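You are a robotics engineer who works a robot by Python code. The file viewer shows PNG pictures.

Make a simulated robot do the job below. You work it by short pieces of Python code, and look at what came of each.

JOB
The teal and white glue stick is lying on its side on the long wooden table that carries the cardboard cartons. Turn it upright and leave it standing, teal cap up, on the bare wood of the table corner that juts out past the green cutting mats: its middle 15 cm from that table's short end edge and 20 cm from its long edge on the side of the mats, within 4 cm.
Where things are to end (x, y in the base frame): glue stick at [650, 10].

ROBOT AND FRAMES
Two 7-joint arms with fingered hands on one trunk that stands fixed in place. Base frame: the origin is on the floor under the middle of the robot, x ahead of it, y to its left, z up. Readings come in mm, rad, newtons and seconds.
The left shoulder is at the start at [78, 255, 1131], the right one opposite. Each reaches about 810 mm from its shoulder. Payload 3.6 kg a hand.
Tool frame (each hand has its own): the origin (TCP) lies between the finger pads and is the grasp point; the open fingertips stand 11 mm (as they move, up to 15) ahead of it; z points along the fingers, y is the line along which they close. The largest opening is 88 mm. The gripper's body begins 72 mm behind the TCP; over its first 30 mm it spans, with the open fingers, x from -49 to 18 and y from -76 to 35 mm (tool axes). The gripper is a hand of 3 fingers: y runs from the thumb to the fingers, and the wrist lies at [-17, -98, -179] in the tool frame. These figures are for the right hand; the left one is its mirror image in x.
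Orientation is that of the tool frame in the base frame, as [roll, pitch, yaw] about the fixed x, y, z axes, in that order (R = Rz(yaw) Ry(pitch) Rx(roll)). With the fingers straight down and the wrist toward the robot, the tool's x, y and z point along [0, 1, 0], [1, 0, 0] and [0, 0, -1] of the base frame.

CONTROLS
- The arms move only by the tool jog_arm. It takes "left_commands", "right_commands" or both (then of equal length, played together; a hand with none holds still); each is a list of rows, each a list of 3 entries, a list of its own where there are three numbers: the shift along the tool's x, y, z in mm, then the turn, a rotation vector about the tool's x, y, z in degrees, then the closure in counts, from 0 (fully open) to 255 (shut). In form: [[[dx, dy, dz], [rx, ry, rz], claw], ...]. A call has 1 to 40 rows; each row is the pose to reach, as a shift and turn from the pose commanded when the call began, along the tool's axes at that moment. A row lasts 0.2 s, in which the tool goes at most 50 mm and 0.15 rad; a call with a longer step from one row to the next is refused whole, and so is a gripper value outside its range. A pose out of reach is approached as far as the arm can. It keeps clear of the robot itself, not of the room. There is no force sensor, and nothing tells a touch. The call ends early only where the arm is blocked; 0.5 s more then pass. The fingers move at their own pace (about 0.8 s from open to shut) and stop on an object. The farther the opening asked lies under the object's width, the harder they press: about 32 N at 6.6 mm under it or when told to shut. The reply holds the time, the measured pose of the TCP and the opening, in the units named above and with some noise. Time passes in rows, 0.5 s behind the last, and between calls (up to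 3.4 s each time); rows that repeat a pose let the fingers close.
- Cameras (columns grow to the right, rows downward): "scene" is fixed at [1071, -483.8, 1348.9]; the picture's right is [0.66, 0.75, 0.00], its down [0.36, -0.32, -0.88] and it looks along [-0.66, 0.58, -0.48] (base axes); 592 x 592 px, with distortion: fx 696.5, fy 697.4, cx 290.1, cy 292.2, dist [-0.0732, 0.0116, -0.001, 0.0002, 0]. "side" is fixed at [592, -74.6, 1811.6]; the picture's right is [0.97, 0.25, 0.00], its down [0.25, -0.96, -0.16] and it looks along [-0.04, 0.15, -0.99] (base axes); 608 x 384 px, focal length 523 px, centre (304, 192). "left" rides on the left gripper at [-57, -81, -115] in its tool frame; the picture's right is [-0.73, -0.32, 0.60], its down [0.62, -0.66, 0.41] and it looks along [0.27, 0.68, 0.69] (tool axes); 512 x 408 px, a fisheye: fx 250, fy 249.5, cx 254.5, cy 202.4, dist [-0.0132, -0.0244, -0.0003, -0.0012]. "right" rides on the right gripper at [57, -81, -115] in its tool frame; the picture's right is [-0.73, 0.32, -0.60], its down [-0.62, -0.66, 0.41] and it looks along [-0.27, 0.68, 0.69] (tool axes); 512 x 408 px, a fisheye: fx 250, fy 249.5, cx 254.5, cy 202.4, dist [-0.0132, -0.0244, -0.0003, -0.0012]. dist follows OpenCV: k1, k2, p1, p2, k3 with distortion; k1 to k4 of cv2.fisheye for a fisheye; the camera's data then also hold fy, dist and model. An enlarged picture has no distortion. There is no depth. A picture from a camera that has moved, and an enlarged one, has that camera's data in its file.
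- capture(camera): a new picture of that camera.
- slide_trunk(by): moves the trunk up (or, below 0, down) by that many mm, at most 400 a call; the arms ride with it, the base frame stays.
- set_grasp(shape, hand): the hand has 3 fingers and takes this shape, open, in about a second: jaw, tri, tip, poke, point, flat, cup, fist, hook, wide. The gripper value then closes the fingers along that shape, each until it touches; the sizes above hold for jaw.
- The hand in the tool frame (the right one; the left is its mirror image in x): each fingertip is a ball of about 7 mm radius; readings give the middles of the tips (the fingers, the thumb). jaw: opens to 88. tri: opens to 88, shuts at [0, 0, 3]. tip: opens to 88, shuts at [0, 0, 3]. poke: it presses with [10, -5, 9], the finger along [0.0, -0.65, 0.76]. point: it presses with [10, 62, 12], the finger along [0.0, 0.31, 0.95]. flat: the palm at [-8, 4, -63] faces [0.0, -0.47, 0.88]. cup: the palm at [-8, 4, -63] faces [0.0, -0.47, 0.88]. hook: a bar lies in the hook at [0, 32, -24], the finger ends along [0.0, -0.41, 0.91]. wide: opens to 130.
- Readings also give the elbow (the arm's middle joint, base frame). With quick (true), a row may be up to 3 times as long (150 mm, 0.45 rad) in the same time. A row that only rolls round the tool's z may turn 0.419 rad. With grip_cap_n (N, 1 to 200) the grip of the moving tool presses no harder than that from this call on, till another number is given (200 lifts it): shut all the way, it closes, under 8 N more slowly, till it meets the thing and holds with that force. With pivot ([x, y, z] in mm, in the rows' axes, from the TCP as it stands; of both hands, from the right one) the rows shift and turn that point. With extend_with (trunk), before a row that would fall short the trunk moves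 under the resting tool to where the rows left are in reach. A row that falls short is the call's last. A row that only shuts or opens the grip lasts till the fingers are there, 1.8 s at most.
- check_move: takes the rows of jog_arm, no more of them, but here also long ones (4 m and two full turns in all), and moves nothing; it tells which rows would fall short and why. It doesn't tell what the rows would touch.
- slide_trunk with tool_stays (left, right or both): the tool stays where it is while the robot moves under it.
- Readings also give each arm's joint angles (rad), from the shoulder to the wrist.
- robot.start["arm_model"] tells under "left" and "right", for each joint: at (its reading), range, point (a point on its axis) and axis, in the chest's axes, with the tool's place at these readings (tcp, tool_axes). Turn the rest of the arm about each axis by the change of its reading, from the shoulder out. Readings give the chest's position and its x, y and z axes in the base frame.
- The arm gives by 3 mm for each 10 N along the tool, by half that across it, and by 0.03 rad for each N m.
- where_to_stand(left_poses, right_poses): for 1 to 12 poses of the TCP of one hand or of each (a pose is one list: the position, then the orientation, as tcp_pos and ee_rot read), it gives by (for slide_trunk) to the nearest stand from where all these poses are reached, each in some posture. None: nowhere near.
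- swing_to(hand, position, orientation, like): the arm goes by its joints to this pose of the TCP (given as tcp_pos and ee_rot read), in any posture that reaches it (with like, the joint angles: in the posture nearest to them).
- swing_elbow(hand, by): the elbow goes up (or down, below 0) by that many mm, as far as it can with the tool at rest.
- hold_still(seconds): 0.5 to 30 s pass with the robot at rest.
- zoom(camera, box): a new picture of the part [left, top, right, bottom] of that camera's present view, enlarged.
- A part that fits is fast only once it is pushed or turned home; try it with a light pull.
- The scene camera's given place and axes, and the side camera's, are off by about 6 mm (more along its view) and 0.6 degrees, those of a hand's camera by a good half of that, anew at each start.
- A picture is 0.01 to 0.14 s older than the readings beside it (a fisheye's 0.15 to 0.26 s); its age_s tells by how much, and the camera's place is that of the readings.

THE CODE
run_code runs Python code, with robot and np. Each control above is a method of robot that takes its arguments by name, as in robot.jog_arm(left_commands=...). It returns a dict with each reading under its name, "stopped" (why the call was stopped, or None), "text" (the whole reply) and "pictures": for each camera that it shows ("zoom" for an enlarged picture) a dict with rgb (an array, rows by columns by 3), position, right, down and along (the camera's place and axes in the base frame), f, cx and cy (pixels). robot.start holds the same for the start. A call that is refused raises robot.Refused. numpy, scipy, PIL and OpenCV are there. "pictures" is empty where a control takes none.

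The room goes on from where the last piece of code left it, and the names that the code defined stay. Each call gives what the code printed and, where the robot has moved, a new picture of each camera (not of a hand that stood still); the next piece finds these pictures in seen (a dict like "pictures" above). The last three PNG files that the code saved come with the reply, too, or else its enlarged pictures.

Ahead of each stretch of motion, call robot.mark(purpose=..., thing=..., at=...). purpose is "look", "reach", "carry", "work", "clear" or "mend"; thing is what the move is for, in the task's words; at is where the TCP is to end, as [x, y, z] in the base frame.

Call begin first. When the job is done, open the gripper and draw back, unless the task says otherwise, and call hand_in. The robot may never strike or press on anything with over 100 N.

Request:
begin()

```text
The code runs in /workdir/runs/start0.
clock: 0.0
left_tcp_pos: [502.2, 220.4, 1149.8]
left_ee_rot: [-3.14, -0.001, 1.569]
left_width: 87.7
left_shape: jaw
left_fingertips: [[-9.8, 51.4, 2.9], [9.5, 50.5, 3.2], [-0.4, -50.9, 1.2]]
left_joint angles: [1.658, 0.702, -0.766, 1.981, 1.164, -2.016, 0.967]
left_elbow: [331.4, 438.7, 1135.1]
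right_tcp_pos: [521.6, -234.0, 1113.2]
right_ee_rot: [-3.138, -0.001, 1.571]
right_width: 87.4
right_shape: jaw
right_fingertips: [[9.9, 50.8, 3.5], [-9.8, 51.1, 3.4], [0.9, -50.9, 0.8]]
right_joint angles: [1.466, 0.672, -0.642, 1.981, 1.005, -2.016, 0.85]
right_elbow: [331.2, -437.4, 1091.0]
trunk travel left (down, up): [-275.0, 482.0]
chest position: [63.1, 0.1, 1133.5]
chest axes: [[0.988, -0.0002, -0.1545], [0.0002, 1.0, 0.0], [0.1545, 0.0, 0.988]]
at 0 s; pictures: scene, right, left, side
```

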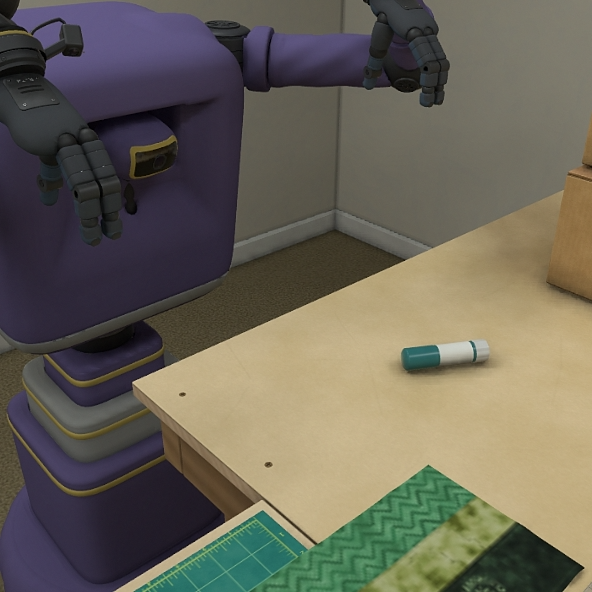

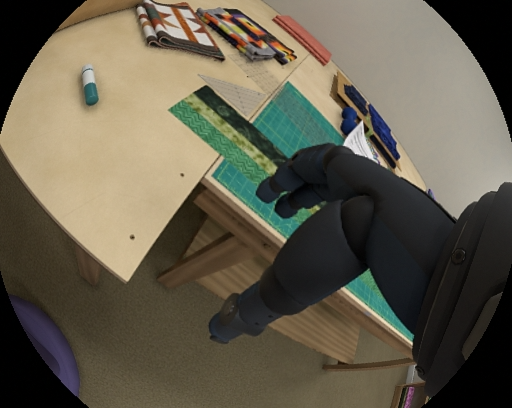

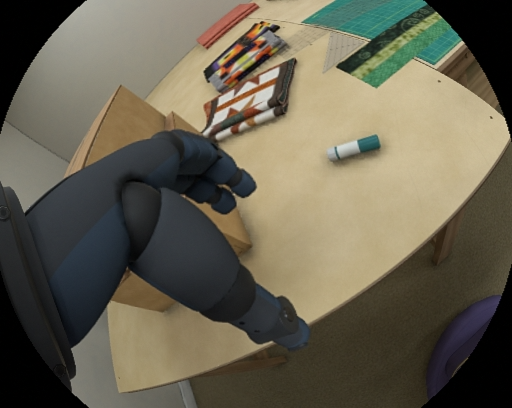

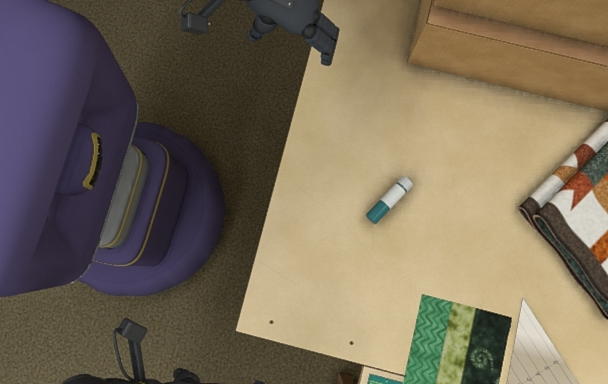

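```python
import json
print(robot.start.keys())
for k,v in robot.start['pictures'].items():
    print(k,{a:(b if a!='rgb' else b.shape) for a,b in v.items()})
print(robot.start['arm_model'])
print(robot.start['text'])
z1=robot.zoom(camera='scene',box=[385,300,505,420])
z2=robot.zoom(camera='side',box=[345,155,435,245])
for z in (z1,z2):
    print({a:(b if a!='rgb' else b.shape) for a,b in z['pictures']['zoom'].items()})
```

```text
dict_keys(['stopped', 'text', 'clock', 'left_tcp_pos', 'left_ee_rot', 'left_width', 'left_shape', 'left_fingertips', 'left_joint angles', 'left_elbow', 'right_tcp_pos', 'right_ee_rot', 'right_width', 'right_shape', 'right_fingertips', 'right_joint angles', 'right_elbow', 'trunk travel left (down, up)', 'chest position', 'chest axes', 'pictures', 'arm_model'])
scene {'position': array([1071. , -483.8, 1348.9]), 'right': array([0.6633, 0.7484, 0.    ]), 'down': array([ 0.3558, -0.3153, -0.8798]), 'along': array([-0.6584,  0.5835, -0.4754]), 'f': 696.5, 'cx': 290.1, 'cy': 292.2, 'fy': 697.4, 'dist': array([-0.0732,  0.0116, -0.001 ,  0.0002,  0.    ]), 'model': 'radial', 'age_s': 0.079, 'rgb': (592, 592, 3)}
right {'position': array([ 439.2, -178.6, 1228.6]), 'right': array([ 0.3198, -0.7332,  0.6001]), 'down': array([-0.6649, -0.6249, -0.4091]), 'along': array([ 0.675 , -0.2681, -0.6874]), 'f': 250.0, 'cx': 254.5, 'cy': 202.4, 'fy': 249.5, 'dist': array([-0.0132, -0.0244, -0.0003, -0.0012]), 'model': 'fisheye', 'age_s': 0.201, 'rgb': (408, 512, 3)}
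left {'position': array([ 420. ,  162.6, 1265.2]), 'right': array([-0.3196, -0.7345, -0.5986]), 'down': array([-0.6656,  0.6237, -0.4099]), 'along': array([ 0.6744,  0.2674, -0.6882]), 'f': 250.0, 'cx': 254.5, 'cy': 202.4, 'fy': 249.5, 'dist': array([-0.0132, -0.0244, -0.0003, -0.0012]), 'model': 'fisheye', 'age_s': 0.234, 'rgb': (408, 512, 3)}
side {'position': array([ 592. ,  -74.6, 1811.6]), 'right': array([0.967 , 0.2548, 0.    ]), 'down': array([ 0.2517, -0.9551, -0.1563]), 'along': array([-0.0398,  0.1512, -0.9877]), 'f': 523.1, 'cx': 304.0, 'cy': 192.0, 'age_s': 0.083, 'rgb': (384, 608, 3)}
{'left': {'at': [1.65859, 0.70162, -0.76655, 1.98077, 1.16396, -2.0162, 0.96726], 'range': [[-1.15192, 2.96706], [-0.40143, 2.56563], [-2.56563, 2.56563], [0.03491, 2.51327], [-2.86234, 2.86234], [-2.00713, 2.00713], [-3.00197, 3.00197]], 'point': [[15.6, 186.6, 0.4], [15.6, 254.6, 0.4], [86.8, 315.0, 7.0], [264.0, 440.5, 44.3], [292.9, 383.2, 116.5], [301.8, 237.6, 247.3], [341.4, 237.6, 209.1]], 'axis': [[0.0, -1.0, 0.0], [-0.0914, 0.0, 0.9958], [-0.7606, -0.6454, -0.0698], [0.5264, -0.5502, -0.6482], [-0.0454, 0.7431, -0.6676], [-0.5714, -0.5675, -0.5929], [-0.7199, -0.0001, 0.694]], 'slides': [False, False, False, False, False, False, False], 'tcp': [426.6, 220.9, 85.9], 'tool_axes': [[0.0, 1.0, 0.0002], [0.9876, 0.0, 0.1573], [0.1573, 0.0002, -0.9876]]}, 'right': {'at': [1.46608, 0.67213, -0.64158, 1.98165, 1.00548, -2.01673, 0.84963], 'range': [[-1.15192, 2.96706], [-0.40143, 2.56563], [-2.56563, 2.56563], [0.03491, 2.51327], [-2.86234, 2.86234], [-2.00713, 2.00713], [-3.00197, 3.00197]], 'point': [[15.6, -186.6, 0.4], [15.6, -254.6, 0.4], [88.5, -312.9, -7.0], [271.7, -435.2, -2.0], [307.2, -383.9, 71.8], [327.4, -251.1, 214.3], [367.0, -251.1, 176.1]], 'axis': [[0.0, -1.0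, 0.0], [-0.1007, 0.0, -0.9949], [0.7785, -0.6226, -0.0788], [-0.436, -0.6269, 0.6457], [0.1029, 0.6781, 0.7278], [0.5214, -0.6598, 0.541], [0.7199, -0.0002, -0.6941]], 'slides': [False, False, False, False, False, False, False], 'tcp': [452.1, -234.4, 53.0], 'tool_axes': [[-0.0003, 1.0, -0.0006], [0.9876, 0.0004, 0.1572], [0.1572, -0.0006, -0.9876]]}}
clock: 0.0
left_tcp_pos: [502.2, 220.4, 1149.8]
left_ee_rot: [-3.14, -0.001, 1.569]
left_width: 87.7
left_shape: jaw
left_fingertips: [[-9.8, 51.4, 2.9], [9.5, 50.5, 3.2], [-0.4, -50.9, 1.2]]
left_joint angles: [1.658, 0.702, -0.766, 1.981, 1.164, -2.016, 0.967]
left_elbow: [331.4, 438.7, 1135.1]
right_tcp_pos: [521.6, -234.0, 1113.2]
right_ee_rot: [-3.138, -0.001, 1.571]
right_width: 87.4
right_shape: jaw
right_fingertips: [[9.9, 50.8, 3.5], [-9.8, 51.1, 3.4], [0.9, -50.9, 0.8]]
right_joint angles: [1.466, 0.672, -0.642, 1.981, 1.005, -2.016, 0.85]
right_elbow: [331.2, -437.4, 1091.0]
trunk travel left (down, up): [-275.0, 482.0]
chest position: [63.1, 0.1, 1133.5]
chest axes: [[0.988, -0.0002, -0.1545], [0.0002, 1.0, 0.0], [0.1545, 0.0, 0.988]]
{'position': array([1071. , -483.8, 1348.9]), 'right': array([0.6633, 0.7484, 0.    ]), 'down': array([ 0.3558, -0.3153, -0.8798]), 'along': array([-0.6584,  0.5835, -0.4754]), 'f': 3379.4, 'cx': -461.1, 'cy': -35.8, 'age_s': 0.079, 'rgb': (592, 592, 3)}
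{'position': array([ 592. ,  -74.6, 1811.6]), 'right': array([0.967 , 0.2548, 0.    ]), 'down': array([ 0.2517, -0.9551, -0.1563]), 'along': array([-0.0398,  0.1512, -0.9877]), 'f': 2232.1, 'cx': -62.9, 'cy': 157.9, 'age_s': 0.083, 'rgb': (384, 608, 3)}
at 0 s; pictures: 002_zoom.png, 003_zoom.png
```

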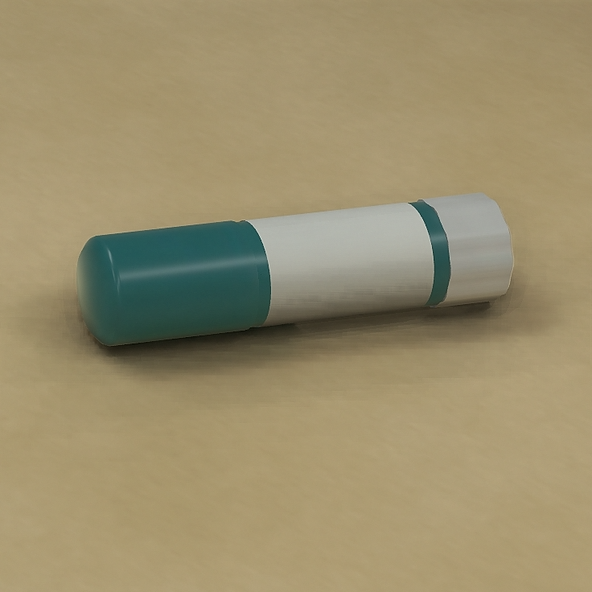

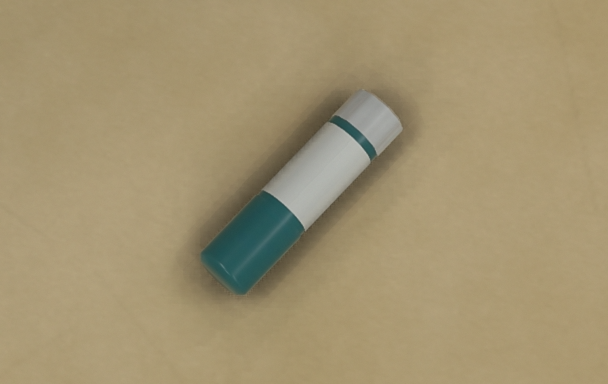

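```python
import cv2
from scipy.spatial.transform import Rotation as Rot
from PIL import Image
np.set_printoptions(precision=3,suppress=True)
def ray(c,u,v):
    fy=c.get('fy',c['f'])
    K=np.array([[c['f'],0,c['cx']],[0,fy,c['cy']],[0,0,1]])
    p=np.array([[[u,v]]],float)
    m=c.get('model')
    if m=='fisheye': x,y=cv2.fisheye.undistortPoints(p,K,np.array(c['dist'],float))[0,0]
    elif m=='radial': x,y=cv2.undistortPoints(p,K,np.array(c['dist'],float))[0,0]
    else: x,y=(u-c['cx'])/c['f'],(v-c['cy'])/fy
    d=x*np.array(c['right'])+y*np.array(c['down'])+np.array(c['along'])
    return np.array(c['position'],float),d/np.linalg.norm(d)
def proj(c,P):
    P=np.atleast_2d(P).astype(float)-c['position']
    Q=np.stack([P@c['right'],P@c['down'],P@c['along']],1)
    K=np.array([[c['f'],0,c['cx']],[0,c.get('fy',c['f']),c['cy']],[0,0,1]])
    m=c.get('model')
    if m=='fisheye': return cv2.fisheye.projectPoints(Q[None],np.zeros(3),np.zeros(3),K,np.array(c['dist'],float))[0][0]
    return cv2.projectPoints(Q,np.zeros(3),np.zeros(3),K,np.array(c['dist'],float) if m=='radial' else None)[0][:,0]
def tri(rs):
    A=np.zeros((3,3));b=np.zeros(3)
    for o,d in rs:
        M=np.eye(3)-np.outer(d,d);A+=M;b+=M@o
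    P=np.linalg.solve(A,b)
    return P,[np.linalg.norm(np.cross(P-o,d)) for o,d in rs]
def onz(r,z):
    o,d=r;return o+d*(z-o[2])/d[2]
S=robot.start['pictures']
Z1=z1['pictures']['zoom'];Z2=z2['pictures']['zoom']
print('capend',tri([ray(Z1,88,293),ray(Z2,221,276)]))
print('base',tri([ray(Z1,497,246),ray(Z2,384,107)]))
print('corner',tri([ray(S['scene'],133,382),ray(S['side'],236,330),ray(S['right'],126,282)]))
print('hole1',tri([ray(S['scene'],182,394),ray(S['side'],271.5,322),ray(S['right'],132,237),ray(S['left'],491,117)]))
print('hole2',tri([ray(S['scene'],268.5,464.5),ray(S['side'],351.5,343),ray(S['right'],182,175),ray(S['left'],439,81)]))
print('fabric',tri([ray(S['scene'],429,465),ray(S['side'],422,294),ray(S['right'],168,110),ray(S['left'],377,87)]))
z3=robot.zoom(camera='right',box=[50,45,130,125])
z4=robot.zoom(camera='left',box=[315,110,395,190])
Z3=z3['pictures']['zoom'];Z4=z4['pictures']['zoom']
for z in (Z3,Z4):
    print({a:(b if a!='rgb' else b.shape) for a,b in z.items()})
```

```text
capend (array([675.179,  41.622, 915.477]), [np.float64(5.002838599407956), np.float64(5.002838599408058)])
base (array([724.404, 127.347, 915.152]), [np.float64(3.131211601715498), np.float64(3.1312116017157203)])
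corner (array([ 502.462, -197.375,  906.083]), [np.float64(7.61356786190007), np.float64(5.395853121135037), np.float64(2.3223125276678913)])
hole1 (array([ 556.498, -169.775,  906.825]), [np.float64(7.743032825139656), np.float64(5.856379613137631), np.float64(2.6214569209469465), np.float64(1.007531402137629)])
hole2 (array([ 695.994, -169.444,  905.248]), [np.float64(6.6808518023806975), np.float64(6.17768896495946), np.float64(0.7970273155529664), np.float64(1.229907092373589)])
fabric (array([794.041, -61.453, 906.339]), [np.float64(4.417734796529117), np.float64(6.804890491542673), np.float64(2.393794974089908), np.float64(2.9789024988859234)])
{'position': array([ 439.2, -178.6, 1228.6]), 'right': array([ 0.32 , -0.733,  0.6  ]), 'down': array([-0.665, -0.625, -0.409]), 'along': array([ 0.675, -0.268, -0.687]), 'f': 537.9, 'cx': 818.4, 'cy': 667.1, 'age_s': 0.201, 'rgb': (512, 512, 3)}
{'position': array([ 420. ,  162.6, 1265.2]), 'right': array([-0.32 , -0.735, -0.599]), 'down': array([-0.666,  0.624, -0.41 ]), 'along': array([ 0.674,  0.267, -0.688]), 'f': 1193.7, 'cx': -295.4, 'cy': 552.3, 'age_s': 0.234, 'rgb': (512, 512, 3)}
at 0 s; pictures: 004_zoom.png, 005_zoom.png
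```

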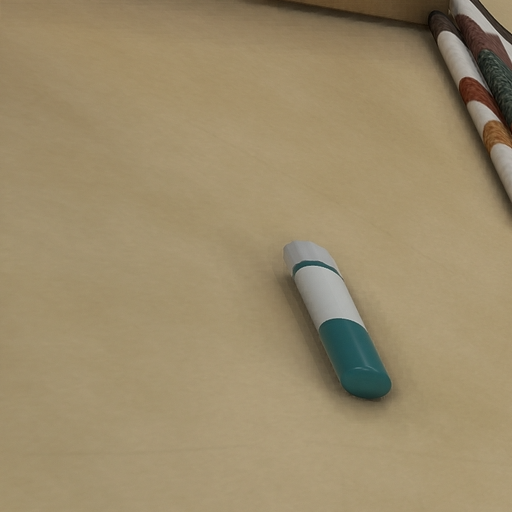

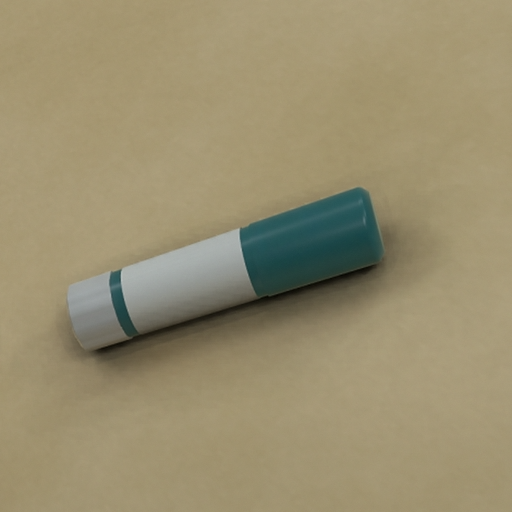

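```python
from scipy.optimize import least_squares
obs={
'cap':[('scene',Z1,88,293),('side',Z2,221,276),('right',Z3,368,384),('left',Z4,375,225)],
'base':[('scene',Z1,497,246),('side',Z2,384,107),('right',Z3,302,252),('left',Z4,78,318)],
'corner':[('scene',S['scene'],133,382),('side',S['side'],236,330),('right',S['right'],126,282)],
'h1':[('scene',S['scene'],182,394),('side',S['side'],271.5,322),('right',S['right'],132,237),('left',S['left'],491,117)],
'h2':[('scene',S['scene'],268.5,464.5),('side',S['side'],351.5,343),('right',S['right'],182,175),('left',S['left'],439,81)],
'fab':[('scene',S['scene'],429,465),('side',S['side'],422,294),('right',S['right'],168,110),('left',S['left'],377,87)],
}
for k in ('cap','base'):
    print(k,tri([ray(c,u,v) for n,c,u,v in obs[k]]),tri([ray(c,u,v) for n,c,u,v in obs[k][2:]]))
cams=['scene','side','right','left']
sig={'scene':(6,0.6),'side':(6,0.6),'right':(3.3,0.33),'left':(3.3,0.33)}
def adj(c,p):
    c=dict(c);B=np.stack([c['right'],c['down'],c['along']],1)
    c['position']=c['position']+B@p[:3]
    B=B@Rot.from_rotvec(np.radians(p[3:])).as_matrix()
    c['right'],c['down'],c['along']=B.T
    return c
def bundle(obs):
    ks=list(obs)
    x0=np.concatenate([np.zeros(24)]+[tri([ray(c,u,v) for n,c,u,v in obs[k]])[0] for k in ks])
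    def res(x):
        r=[]
        for i,n in enumerate(cams):
            p=x[6*i:6*i+6];r+=list(p[:3]/sig[n][0]*np.array([1.5,1.5,1]))+list(p[3:]/sig[n][1]*1.5)
        for j,k in enumerate(ks):
            P=x[24+3*j:27+3*j]
            for n,c,u,v in obs[k]:
                i=cams.index(n);o,d=ray(adj(c,x[6*i:6*i+6]),u,v)
                r+=list(np.cross(P-o,d)/1.2)
        return np.array(r)
    s=least_squares(res,x0)
    return s,{k:s.x[24+3*j:27+3*j] for j,k in enumerate(ks)}
s,P=bundle(obs)
print(s.cost);print(s.x[:24].reshape(4,6))
for k in P:print(k,P[k])
print(np.linalg.norm(P['cap']-P['base']))
# diameter
for c,a,b in [(Z2,(262,191),(305,230)),(Z1,(250,220),(267,326)),(Z4,(240,227),(260,297))]:
    r1,r2=ray(c,*a),ray(c,*b);D=np.linalg.norm((P['cap']+P['base'])/2-r1[0])
    print('diam',np.linalg.norm(r1[1]-r2[1])*D)
```

```text
cap (array([677.847,  39.832, 917.356]), [np.float64(6.00168703850724), np.float64(5.05925844761542), np.float64(4.316873455407431), np.float64(2.2397938395866976)]) (array([683.572,  39.99 , 912.234]), [np.float64(1.1212428317964194), np.float64(1.1212428317963805)])
base (array([726.488, 124.841, 917.823]), [np.float64(3.8613126913611353), np.float64(3.8901798479203933), np.float64(2.869425563201107), np.float64(1.4357731289646871)]) (array([730.769, 125.236, 914.876]), [np.float64(0.052116420082843756), np.float64(0.05211642008276488)])
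8.622175202252292
[[ 3.327  0.83   5.072 -0.14   0.395 -0.053]
 [-0.645  0.721 -5.495 -0.142  0.086  0.485]
 [ 0.281  0.543 -2.81   0.069  0.002 -0.086]
 [ 0.642 -0.521  2.565 -0.12  -0.012  0.005]]
cap [680.793  41.142 914.751]
base [729.844 126.314 915.24 ]
corner [ 503.293 -196.103  902.872]
h1 [ 558.137 -168.816  904.313]
h2 [ 698.437 -169.129  903.231]
fab [797.195 -61.21  904.456]
98.28747417078586
diam 23.3743900652076
diam 24.653364963883444
diam 24.713235592841702
at 0 s; pictures: none, as the robot has not moved
```

```python
z5=robot.zoom(camera='scene',box=[0,60,200,260])
z6=robot.zoom(camera='scene',box=[335,0,475,140])
z7=robot.zoom(camera='side',box=[170,0,370,126])
cs=adj(S['side'],s.x[6:12])
for uv in [(408,62),(608,110),(519,209),(236,330),(322,10),(362,365)]:
    print(uv,onz(ray(cs,*uv),903))
```

```text
(408, 62) [682.624 343.415 903.   ]
(608, 110) [1053.834  343.336  903.   ]
(519, 209) [930.946 125.629 903.   ]
(236, 330) [ 503.427 -196.632  903.   ]
(322, 10) [504.612 403.733 903.   ]
(362, 365) [ 723.984 -199.58   903.   ]
at 0 s; pictures: 006_zoom.png, 007_zoom.png, 008_zoom.png
```

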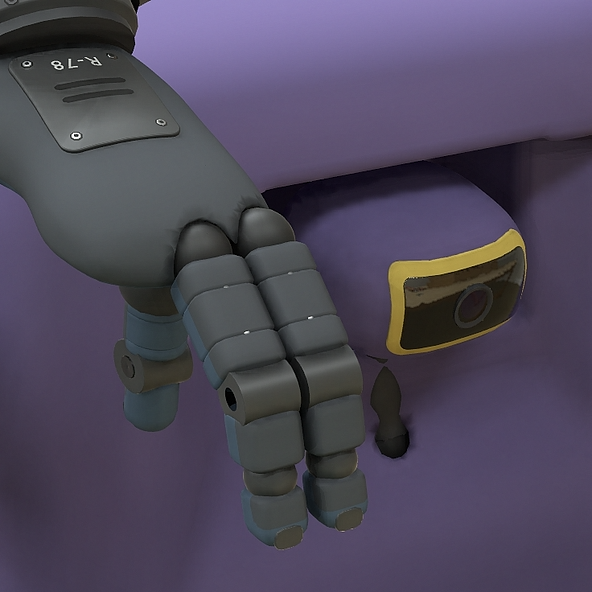

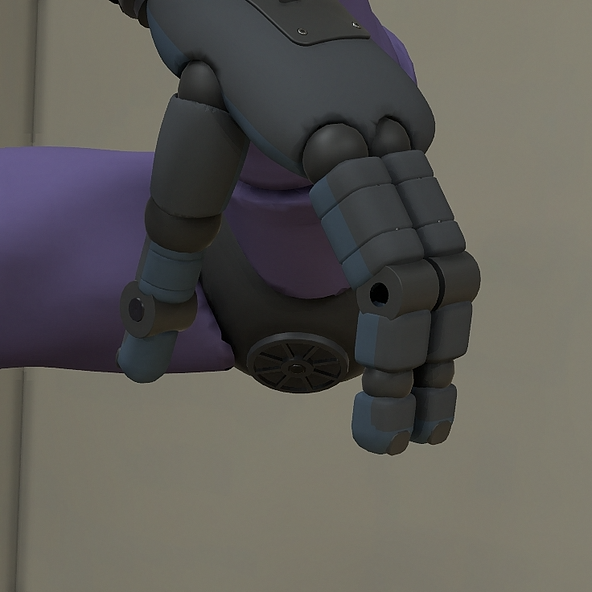

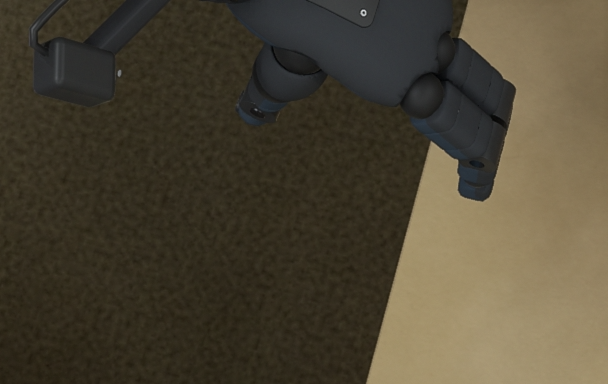

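```python
def Rm(e): return Rot.from_euler('xyz',e).as_matrix()
def eul(R): return Rot.from_matrix(R).as_euler('xyz')
def Rz(d): return Rot.from_euler('z',d,degrees=True).as_matrix()
def Ry(d): return Rot.from_euler('y',d,degrees=True).as_matrix()
def Rx(d): return Rot.from_euler('x',d,degrees=True).as_matrix()
am=robot.start['arm_model']['left']
def fk(q,st,full=False):
    C=np.array(st['chest axes']).T;c=np.array(st['chest position'])
    R=np.eye(3);t=np.zeros(3);pts=[]
    for i in range(7):
        a=np.array(am['axis'][i]);a=a/np.linalg.norm(a);p=np.array(am['point'][i])
        pts.append(c+C@(R@p+t))
        Ri=Rot.from_rotvec(a*(q[i]-am['at'][i])).as_matrix()
        t=t+R@(p-Ri@p);R=R@Ri
    P=c+C@(R@np.array(am['tcp'])+t);RR=C@R@np.array(am['tool_axes']).T
    return (P,RR,pts) if full else (P,RR)
st=robot.start
print(fk(st['left_joint angles'],st))
rng=np.array(am['range'])
def ik(Pt,Rt,q0,st,w=0.5):
    q0=np.clip(q0,rng[:,0]+1e-3,rng[:,1]-1e-3)
    def r(q):
        p,R=fk(q,st)
        return np.concatenate([p-Pt,300*Rot.from_matrix(R@Rt.T).as_rotvec(),w*(q-q0)])
    o=least_squares(r,q0,bounds=(rng[:,0],rng[:,1]))
    return o.x,np.linalg.norm(o.fun[:6])
a=P['cap']-P['base'];a[2]=0;a/=np.linalg.norm(a)
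def Rpick(a,al):
    x=-a;z=np.array([0,0,-1.]);y=np.cross(z,x)
    return np.stack([x,y,z],1)@Ry(al)
def Rplace(hd,al):
    z=Rz(hd)@np.array([1.,0,0]);x=np.array([0,0,-1.]);y=np.cross(z,x)
    return np.stack([x,y,z],1)@Ry(al)
al=12
G=(P['cap']+P['base'])/2;G[2]=922
Rg=Rpick(a,al);print(Rg, Rg.T@a, Rplace(-60,al).T@[0,0,1])
q=np.array(st['left_joint angles'])
qg,e=ik(G,Rg,q,st);print('pick',qg,e,fk(qg,st,True)[2][3:6])
for hd in (-110,-90,-75,-60,-45,-30):
    qp,e=ik(np.array([650,10,952.]),Rplace(hd,al),qg,st);print(hd,qp,round(e,1),fk(qp,st,True)[2][3],fk(qp,st,True)[2][5], np.degrees(Rot.from_matrix(Rplace(hd,al)@Rg.T).magnitude()))
print(robot.where_to_stand(left_poses=[list(G)+list(eul(Rg)),[650,10,952]+list(eul(Rplace(-70,al)))])['text'])
```

```text
(array([ 497.886,  221.035, 1152.382]), array([[ 0.   ,  1.   ,  0.003],
       [ 1.   , -0.   , -0.   ],
       [-0.   ,  0.003, -1.   ]]))
[[ 0.488  0.867  0.104]
 [ 0.848 -0.499  0.18 ]
 [ 0.208  0.    -0.978]] [-0.978 -0.    -0.208] [-0.978  0.    -0.208]
pick [ 1.465  0.197 -1.158  1.034  0.833 -1.148  0.201] 0.003820872092730348 [array([ 382.56 ,  289.647, 1063.729]), array([ 468.694,  246.109, 1067.83 ]), array([ 610.106,  114.514, 1100.584])]
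-110 [ 1.038  0.099 -0.407  0.908  1.662 -1.054  0.152] 0.0 [337.01  273.859 955.245] [619.113 211.284 972.844] 90.4298638558781
-90 [ 0.851  0.222 -0.547  1.358  1.29  -0.627  0.708] 0.0 [295.803 308.634 912.135] [552.14  188.585 972.85 ] 93.8254472081996
-75 [ 0.651 -0.007 -0.305  1.553  0.645 -0.695  1.002] 0.0 [252.468 243.743 871.006] [509.255 157.173 972.854] 98.39891393032691
-60 [ 0.509 -0.338 -0.112  1.653  0.166 -0.702  1.019] 0.0 [208.447 147.983 867.003] [475.96  115.731 972.854] 104.44979834840204
-45 [ 0.456 -0.401 -0.22   1.657 -0.438 -0.634  1.532] 0.0 [191.206 126.856 868.474] [454.526  67.085 972.864] 111.7198107024209
-30 [ 0.772  0.    -0.86   1.565 -0.719 -1.201  2.522] 0.0 [275.586 232.59  888.775] [446.416  14.531 972.877] 119.96421462721848
by: -200.0
at 0 s; pictures: scene, side
```

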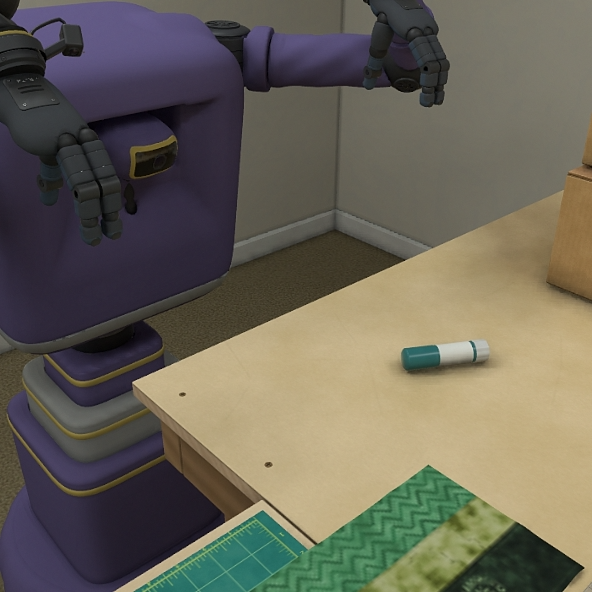

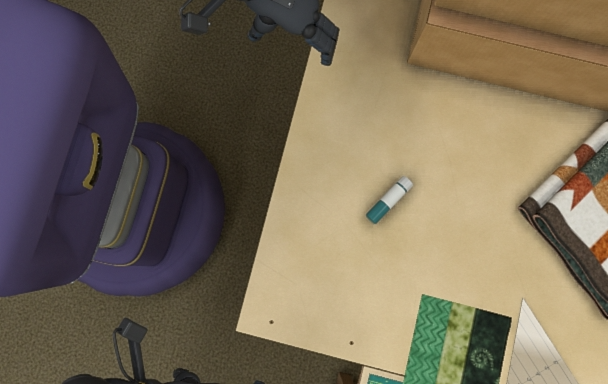

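```python
def row(P0,R0,P1,R1,g):
    return [list(map(float,R0.T@(np.array(P1)-P0))),list(map(float,np.degrees(Rot.from_matrix(R0.T@R1).as_rotvec()))),int(round(g))]
P0=np.array(st['left_tcp_pos']);R0=Rm(st['left_ee_rot'])
up=np.array([0,0,1.])
for hd in (-110,-90,-75):
    Rp=Rplace(hd,al);T=np.array([650,10,952.])
    rows=[row(P0,R0,G+up*80,Rg,0),row(P0,R0,G,Rg,0),row(P0,R0,G+up*60,Rg,0),row(P0,R0,T+up*40,Rp,0),row(P0,R0,T,Rp,0)]
    r=robot.check_move(left_commands=rows);print(hd,r['text'],[k for k in r])
print(robot.where_to_stand(left_poses=[list(G)+list(eul(Rg))])['text'])
for hd in (-120,-110,-90,-75,-60):
    print(hd,robot.where_to_stand(left_poses=[[650,10,952]+list(eul(Rplace(hd,al)))])['text'])
```

```text
-110 every row is in reach
left fingertips at the last pose, as now bent (base frame): [[695.0, -11.0, 962.0], [696.0, -8.0, 943.0], [600.0, 27.0, 953.0]] ['stopped', 'text', 'every row is in reach', 'left fingertips at the last pose, as now bent (base frame)', 'pictures']
-90 every row is in reach
left fingertips at the last pose, as now bent (base frame): [[700.0, 6.0, 962.0], [700.0, 10.0, 943.0], [598.0, 10.0, 953.0]] ['stopped', 'text', 'every row is in reach', 'left fingertips at the last pose, as now bent (base frame)', 'pictures']
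-75 every row is in reach
left fingertips at the last pose, as now bent (base frame): [[699.0, 19.0, 962.0], [698.0, 23.0, 943.0], [600.0, -4.0, 953.0]] ['stopped', 'text', 'every row is in reach', 'left fingertips at the last pose, as now bent (base frame)', 'pictures']
by: -200.0
-120 by: -200.0
-110 by: -200.0
-90 by: -100.0
-75 by: 0.0
-60 by: 0.0
at 0 s; pictures: scene, side
```

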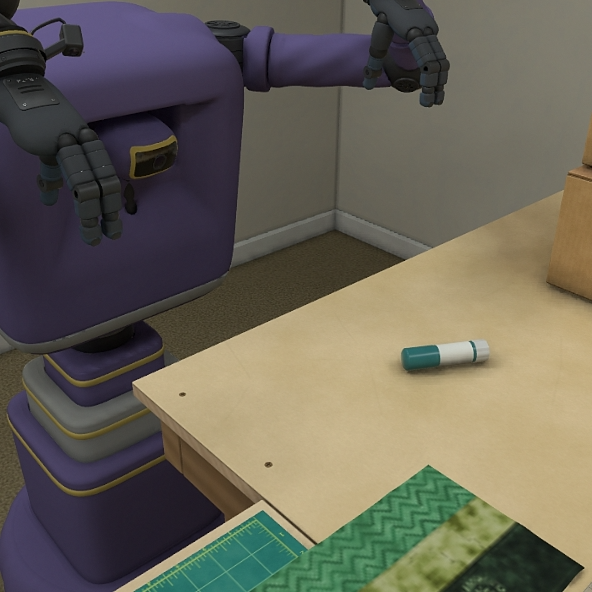

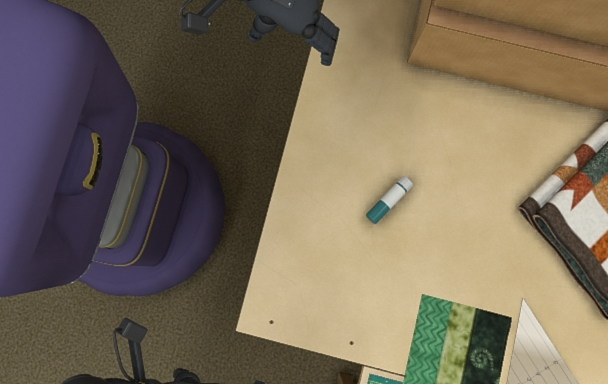

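```python
from scipy.spatial.transform import Slerp
def ease(n):
    t=np.arange(1,n+1)/n
    return t*t*(3-2*t)
def rinterp(Ra,Rb,u): return Ra@Rot.from_rotvec(u*Rot.from_matrix(Ra.T@Rb).as_rotvec()).as_matrix()
def mkrows(P0,R0,poses):
    rows=[row(P0,R0,p,R,g) for p,R,g in poses]
    pp,RR=P0,R0;mx=[0,0]
    for p,R,g in poses:
        mx=[max(mx[0],np.linalg.norm(p-pp)),max(mx[1],Rot.from_matrix(RR.T@R).magnitude())];pp,RR=p,R
    print('rows',len(rows),'max step',mx)
    return rows
al=15
Rg=Rpick(a,al)
G=P['base']+a*47;G[2]=922
H=G+up*60
def bez(ps,u):
    ps=[np.array(p,float) for p in ps]
    while len(ps)>1: ps=[(1-u)*ps[i]+u*ps[i+1] for i in range(len(ps)-1)]
    return ps[0]
poses=[(bez([P0,H+up*90,H],u),rinterp(R0,Rg,u),80*u) for u in ease(13)]
rows=mkrows(P0,R0,poses)
print(robot.check_move(left_commands=rows)['text'])
robot.mark(purpose='reach',thing='glue stick',at=[float(v) for v in G])
r=robot.jog_arm(left_commands=rows);print(r['text'])
print(H,eul(Rg))
```

```text
rows 13 max step [np.float64(40.536063416730464), 0.06693397030042426]
every row is in reach
left fingertips at the last pose, as now bent (base frame): [[745.0, 53.0, 978.0], [754.0, 70.0, 983.0], [661.0, 112.0, 982.0]]
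clock: 3.7
left_tcp_pos: [705.6, 86.1, 981.8]
left_ee_rot: [-3.139, -0.258, 1.054]
left_width: 60.2
left_shape: jaw
left_fingertips: [[-10.5, 36.6, 3.1], [9.2, 36.9, 2.4], [0.4, -37.8, 3.1]]
left_joint angles: [1.62, 0.223, -1.244, 1.091, 0.923, -1.23, 0.246]
left_elbow: [388.4, 300.5, 1107.7]
right_tcp_pos: [520.4, -235.0, 1113.6]
right_ee_rot: [-3.138, -0.001, 1.571]
right_width: 87.4
right_shape: jaw
right_fingertips: [[9.9, 50.8, 3.5], [-9.8, 51.1, 3.4], [0.9, -50.9, 0.8]]
right_joint angles: [1.468, 0.672, -0.641, 1.983, 1.007, -2.019, 0.85]
right_elbow: [330.8, -433.4, 1091.0]
left joints allow a turn about the tool's z of: [0.698, -1.396]
trunk travel left (down, up): [-275.0, 482.0]
chest position: [64.4, -0.2, 1132.8]
chest axes: [[0.9879, 0.0001, -0.1554], [0.0, 1.0, 0.0005], [0.1554, -0.0005, 0.9879]]
[706.388  85.585 982.   ] [ 3.142 -0.262  1.048]
at 4 s; pictures: scene, left, side
```

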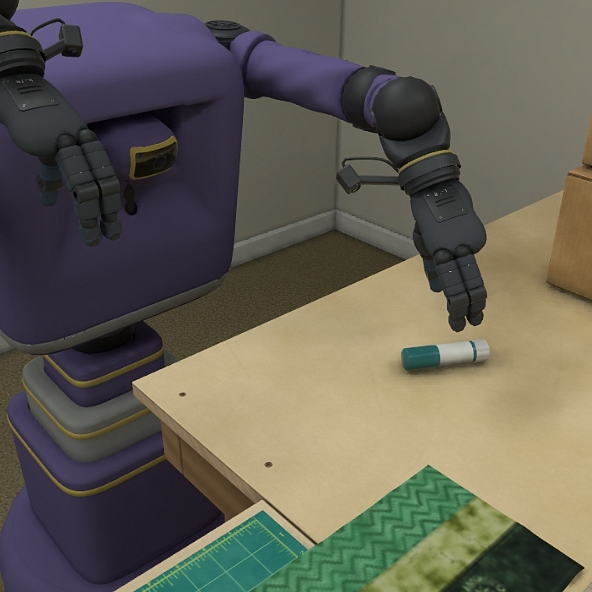

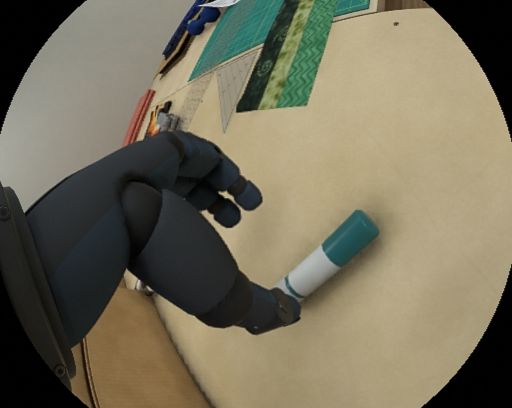

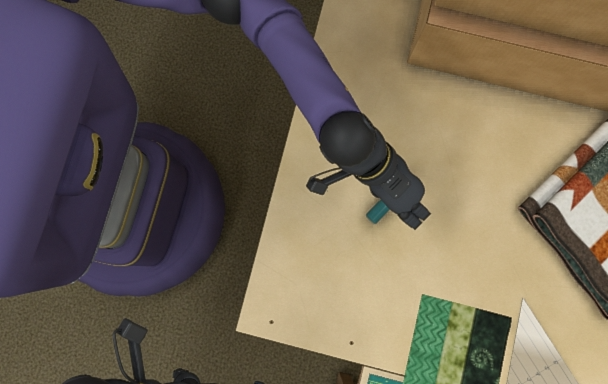

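```python
r1=r;seen1=dict(seen)
zl=robot.zoom(camera='left',box=[200,150,400,350])['pictures']['zoom']
zs=robot.zoom(camera='scene',box=[390,270,510,390])['pictures']['zoom']
def tips(r):
    return np.array(r['left_tcp_pos'])+np.array(r['left_fingertips'])@Rm(r['left_ee_rot']).T
def circ(C,ax,rad,n=60):
    u=np.cross(ax,[0.3,0.2,0.9]);u/=np.linalg.norm(u);v=np.cross(ax,u);t=np.linspace(0,2*np.pi,n)
    return C+rad*(np.cos(t)[:,None]*u+np.sin(t)[:,None]*v)
def overlay(c,name,base,ax,r,sc=1.6,L=98):
    im=cv2.resize(np.ascontiguousarray(c['rgb']),None,fx=sc,fy=sc,interpolation=cv2.INTER_CUBIC)
    for d in (0,L):
        cv2.polylines(im,[np.round((proj(c,circ(base+ax*d,ax,12.2))+.5)*sc-.5).astype(np.int32)],True,(255,0,0),1)
    for t in tips(r):
        d=t-c['position'];d/=np.linalg.norm(d)
        cv2.polylines(im,[np.round((proj(c,circ(t,d,7))+.5)*sc-.5).astype(np.int32)],True,(255,255,0),1)
    Image.fromarray(im).save(name)
overlay(adj(zl,s.x[18:24]),'ol.png',P['base'],a,r1)
overlay(adj(zs,s.x[0:6]),'os.png',P['base'],a,r1)
Image.fromarray(zl['rgb']).save('zl.png')
```

```text
at 4 s; pictures: ol.png, os.png, zl.png
```

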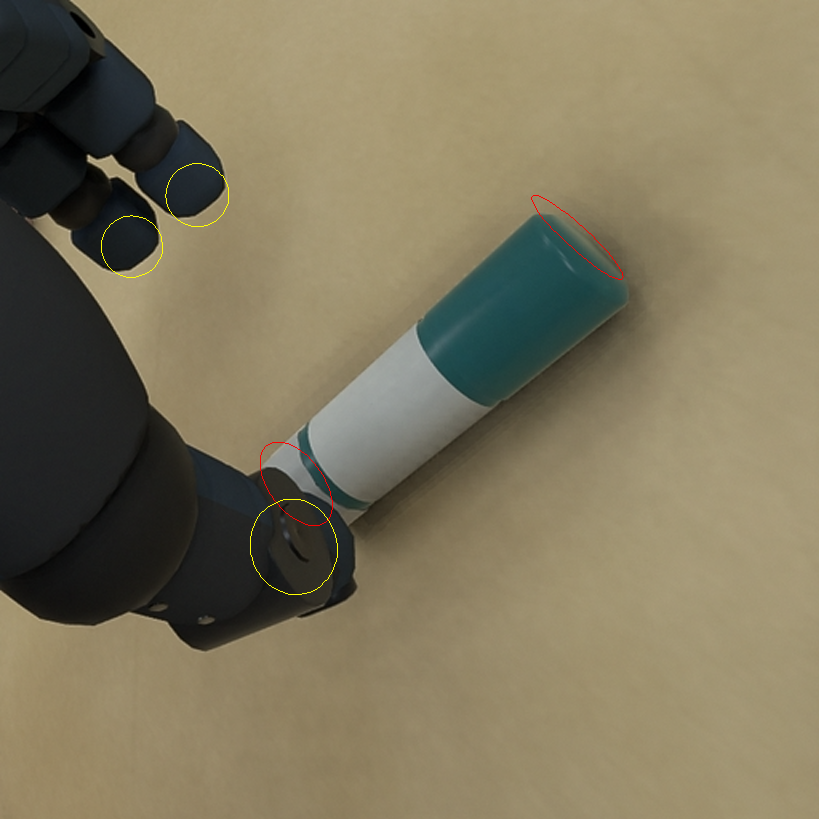

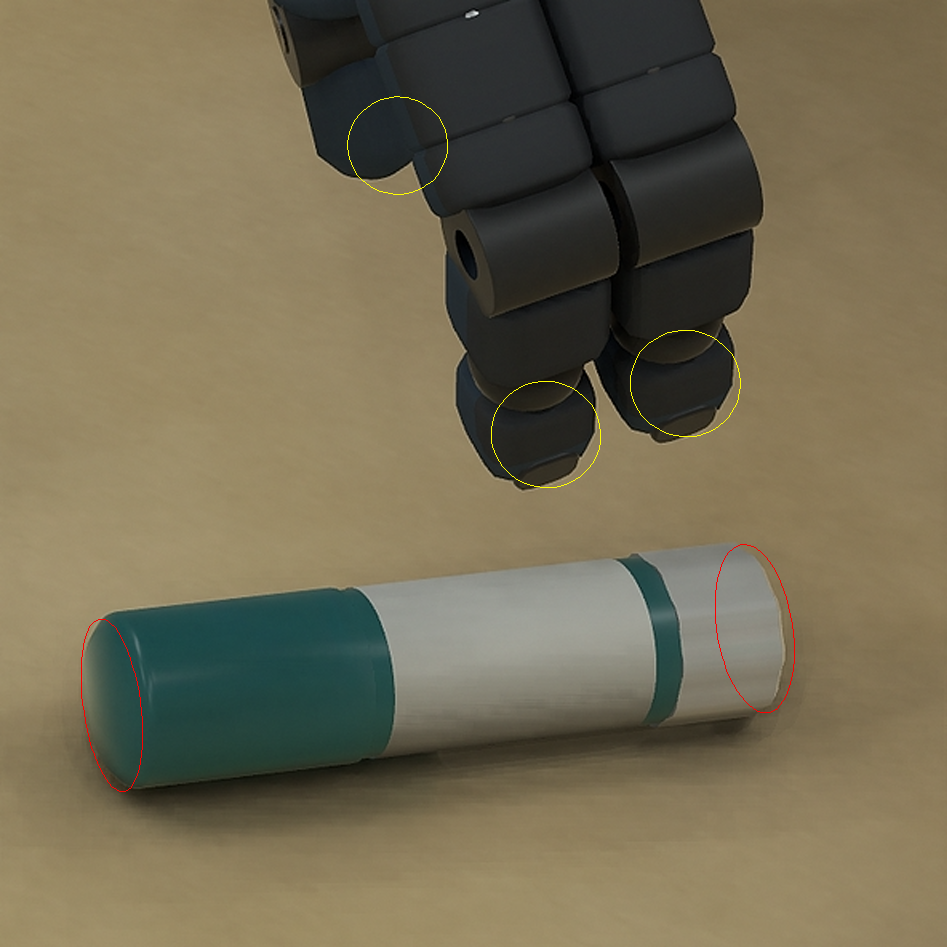

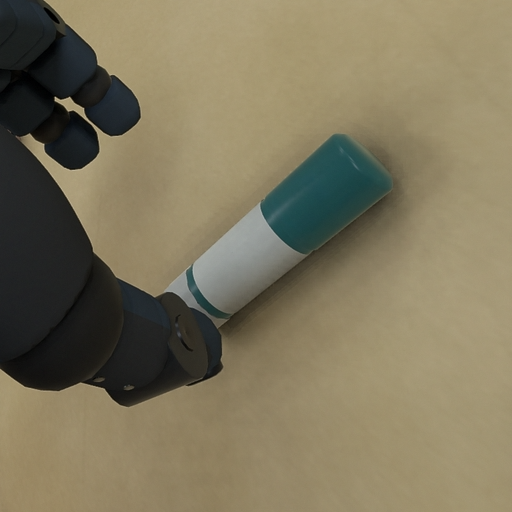

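```python
def crop(c,u,v,h=14,sc=14):
    im=c['rgb'];M=np.array([[sc,0,-(u-h)*sc],[0,sc,-(v-h)*sc]],float)
    o=cv2.warpAffine(np.ascontiguousarray(im),M,(2*h*sc,2*h*sc),flags=cv2.INTER_CUBIC)
    cv2.drawMarker(o,(h*sc,h*sc),(255,0,0),cv2.MARKER_CROSS,12,1)
    return o
L1=seen1['left']
items=[(L1,308,105),(L1,396,23),(S['left'],377,87),(S['left'],439,81),(S['left'],491,117),(S['right'],168,110),(S['right'],182,175),(S['right'],132,237),(S['scene'],429,465),(S['scene'],268.5,464.5),(S['scene'],182,394),(S['side'],422,294),(S['side'],351.5,343),(S['side'],271.5,322),(S['right'],126,282),(S['scene'],133,382)]
cs_=[crop(*i,h=10,sc=12) for i in items]
Image.fromarray(np.vstack([np.hstack(cs_[i:i+4]) for i in range(0,16,4)])).save('crops.png')
Image.fromarray(zs['rgb']).save('zs.png')
```

```text
at 4 s; pictures: crops.png, zs.png
```

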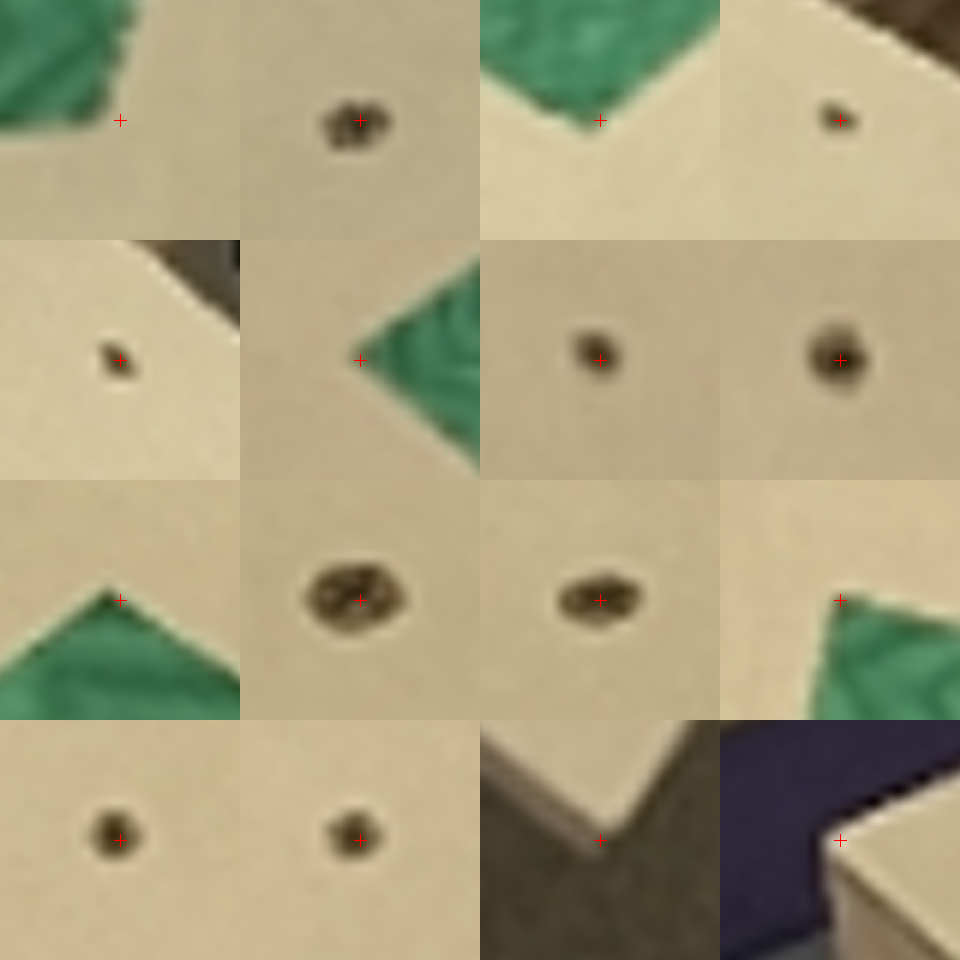

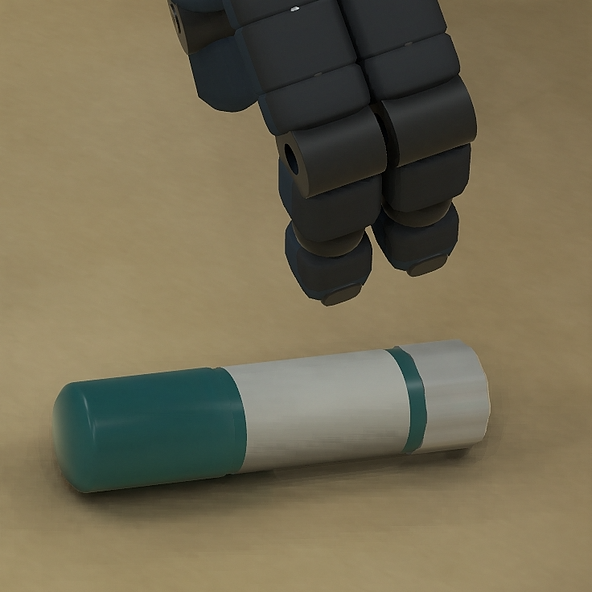

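```python
marks={
'fab':[('left1',L1,306.4,105.5),('left',S['left'],376,88),('right',S['right'],167.3,109.7),('scene',S['scene'],428,464),('side',S['side'],421.6,293.5)],
'h2':[('left1',L1,395.6,23.5),('left',S['left'],438.8,80.8),('right',S['right'],181.7,174.5),('scene',S['scene'],268.1,464.3),('side',S['side'],351.1,342.5)],
'h1':[('left',S['left'],490.8,117),('right',S['right'],131.8,236.8),('scene',S['scene'],182,394),('side',S['side'],271,321.6)],
'corner':[('right',S['right'],126.5,281.5),('scene',S['scene'],131.5,382),('side',S['side'],235.5,330)]}
sil=[('left1',zl,[(260,204),(309,255)],[(192,265),(232,315)]),
('scene',zs,[(223,367),(240,472)],[(385,350),(404,454)]),
('side',Z2,[(262,191),(304,231)],[(329,122),(371,161)]),
('left',Z4,[(239,228),(258,297)],[(121,269),(139,334)]),
('right',Z3,[(318,330),(365,327)],[(293,277),(343,279)])]
T1=tips(r1)
tipobs=[('scene',zs,329,268,T1[0]),('scene',zs,417,238,T1[1]),('left1',zl,118,113,T1[0]),('left1',zl,77,148,T1[1])]
def cam(x,n,c):
    i=cams.index('left' if n=='left1' else n);c=adj(c,x[6*i:6*i+6])
    if n=='left1': c=adj(c,x[24:30])
    if n=='left': c=adj(c,x[30:36])
    return c
def res2(x):
    r=[]
    for i,n in enumerate(cams):
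        p=x[6*i:6*i+6];r+=list(p[:3]/sig[n][0]*np.array([1.5,1.5,1]))+list(p[3:]/sig[n][1]*1.5)
    for k in (24,30): r+=list(x[k:k+3]/0.4)+list(x[k+3:k+6]/0.12)
    zt,cx,cy,hd,rad,s2=x[36:42]
    for j,k in enumerate(marks):
        Pm=np.array([x[42+2*j],x[43+2*j],zt+(1.0 if k=='fab' else 0)])
        for n,c,u,v in marks[k]:
            o,d=ray(cam(x,n,c),u,v);r+=list(np.cross(Pm-o,d)/(1.0 if k in('fab','corner') else 0.6))
    ax=np.array([np.cos(hd),np.sin(hd),0]);C=np.array([cx,cy,zt+rad+0.3])
    for n,c,p1,p2 in sil:
        cc=cam(x,n,c)
        for sp,ps in ((0,p1),(s2,p2)):
            for u,v in ps:
                o,d=ray(cc,u,v);nn=np.cross(d,ax);nn/=np.linalg.norm(nn)
                r.append((abs((o-C)@nn)-rad)/0.3)
                t=np.linalg.lstsq(np.stack([ax,-d],1),o-C,rcond=None)[0][0]
                r.append((t-sp)/1.0)
    for n,c,u,v,T in tipobs:
        o,d=ray(cam(x,n,c),u,v);r+=list(np.cross(T-o,d)/1.5)
    return np.array(r)
x0=np.concatenate([s.x[:24],np.zeros(12),[903,700,75,np.arctan2(a[1],a[0]),12,-38],[797,-61,698,-169,558,-169,503,-196]])
s2=least_squares(res2,x0);X=s2.x
sd=np.sqrt(np.diag(np.linalg.inv(s2.jac.T@s2.jac)))
print(s2.cost,len(s2.fun));print(X[:36].reshape(6,6));print(X[36:],sd[36:],np.degrees(X[39]))
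zt=X[36];a2=np.array([np.cos(X[39]),np.sin(X[39]),0]);J=np.array([X[37],X[38],zt+X[40]+.3])
for n,c,u,v in obs['cap']+obs['base']:
    o,d=ray(cam(X,n,c),u,v);print(n,np.linalg.lstsq(np.stack([a2,-d],1),o-J,rcond=None)[0][0])
overlay(cam(X,'left1',zl),'ol.png',J-a2*60,a2,r1)
overlay(cam(X,'scene',zs),'os.png',J-a2*60,a2,r1)
```

```text
27.977903938135487 139
[[ 8.354  1.187 12.345 -0.163  0.282 -0.215]
 [ 0.061 -0.083 -4.155  0.053  0.14   0.321]
 [-2.989 -0.959 -2.711  0.194 -0.099 -0.268]
 [ 0.757  0.811  9.556 -0.022  0.109  0.08 ]
 [ 0.231 -0.082  0.279  0.012  0.041 -0.014]
 [-0.206  0.109 -0.138 -0.018 -0.008  0.038]]
[ 902.103  699.892   78.6     -2.099   11.88   -39.703  796.09   -55.136
  698.577 -163.908  558.832 -163.954  504.079 -192.464] [0.998 0.947 0.864 0.005 0.077 0.467 1.176 1.002 1.087 1.065 1.108 1.128
 1.348 1.336] -120.24206822744927
scene 39.555213962463185
side 37.49004538325316
right 40.02735680251404
left 38.34595756475559
scene -59.49798621534654
side -60.10159597391193
right -60.16156605466098
left -57.60671886647236
at 4 s; pictures: ol.png, os.png
```

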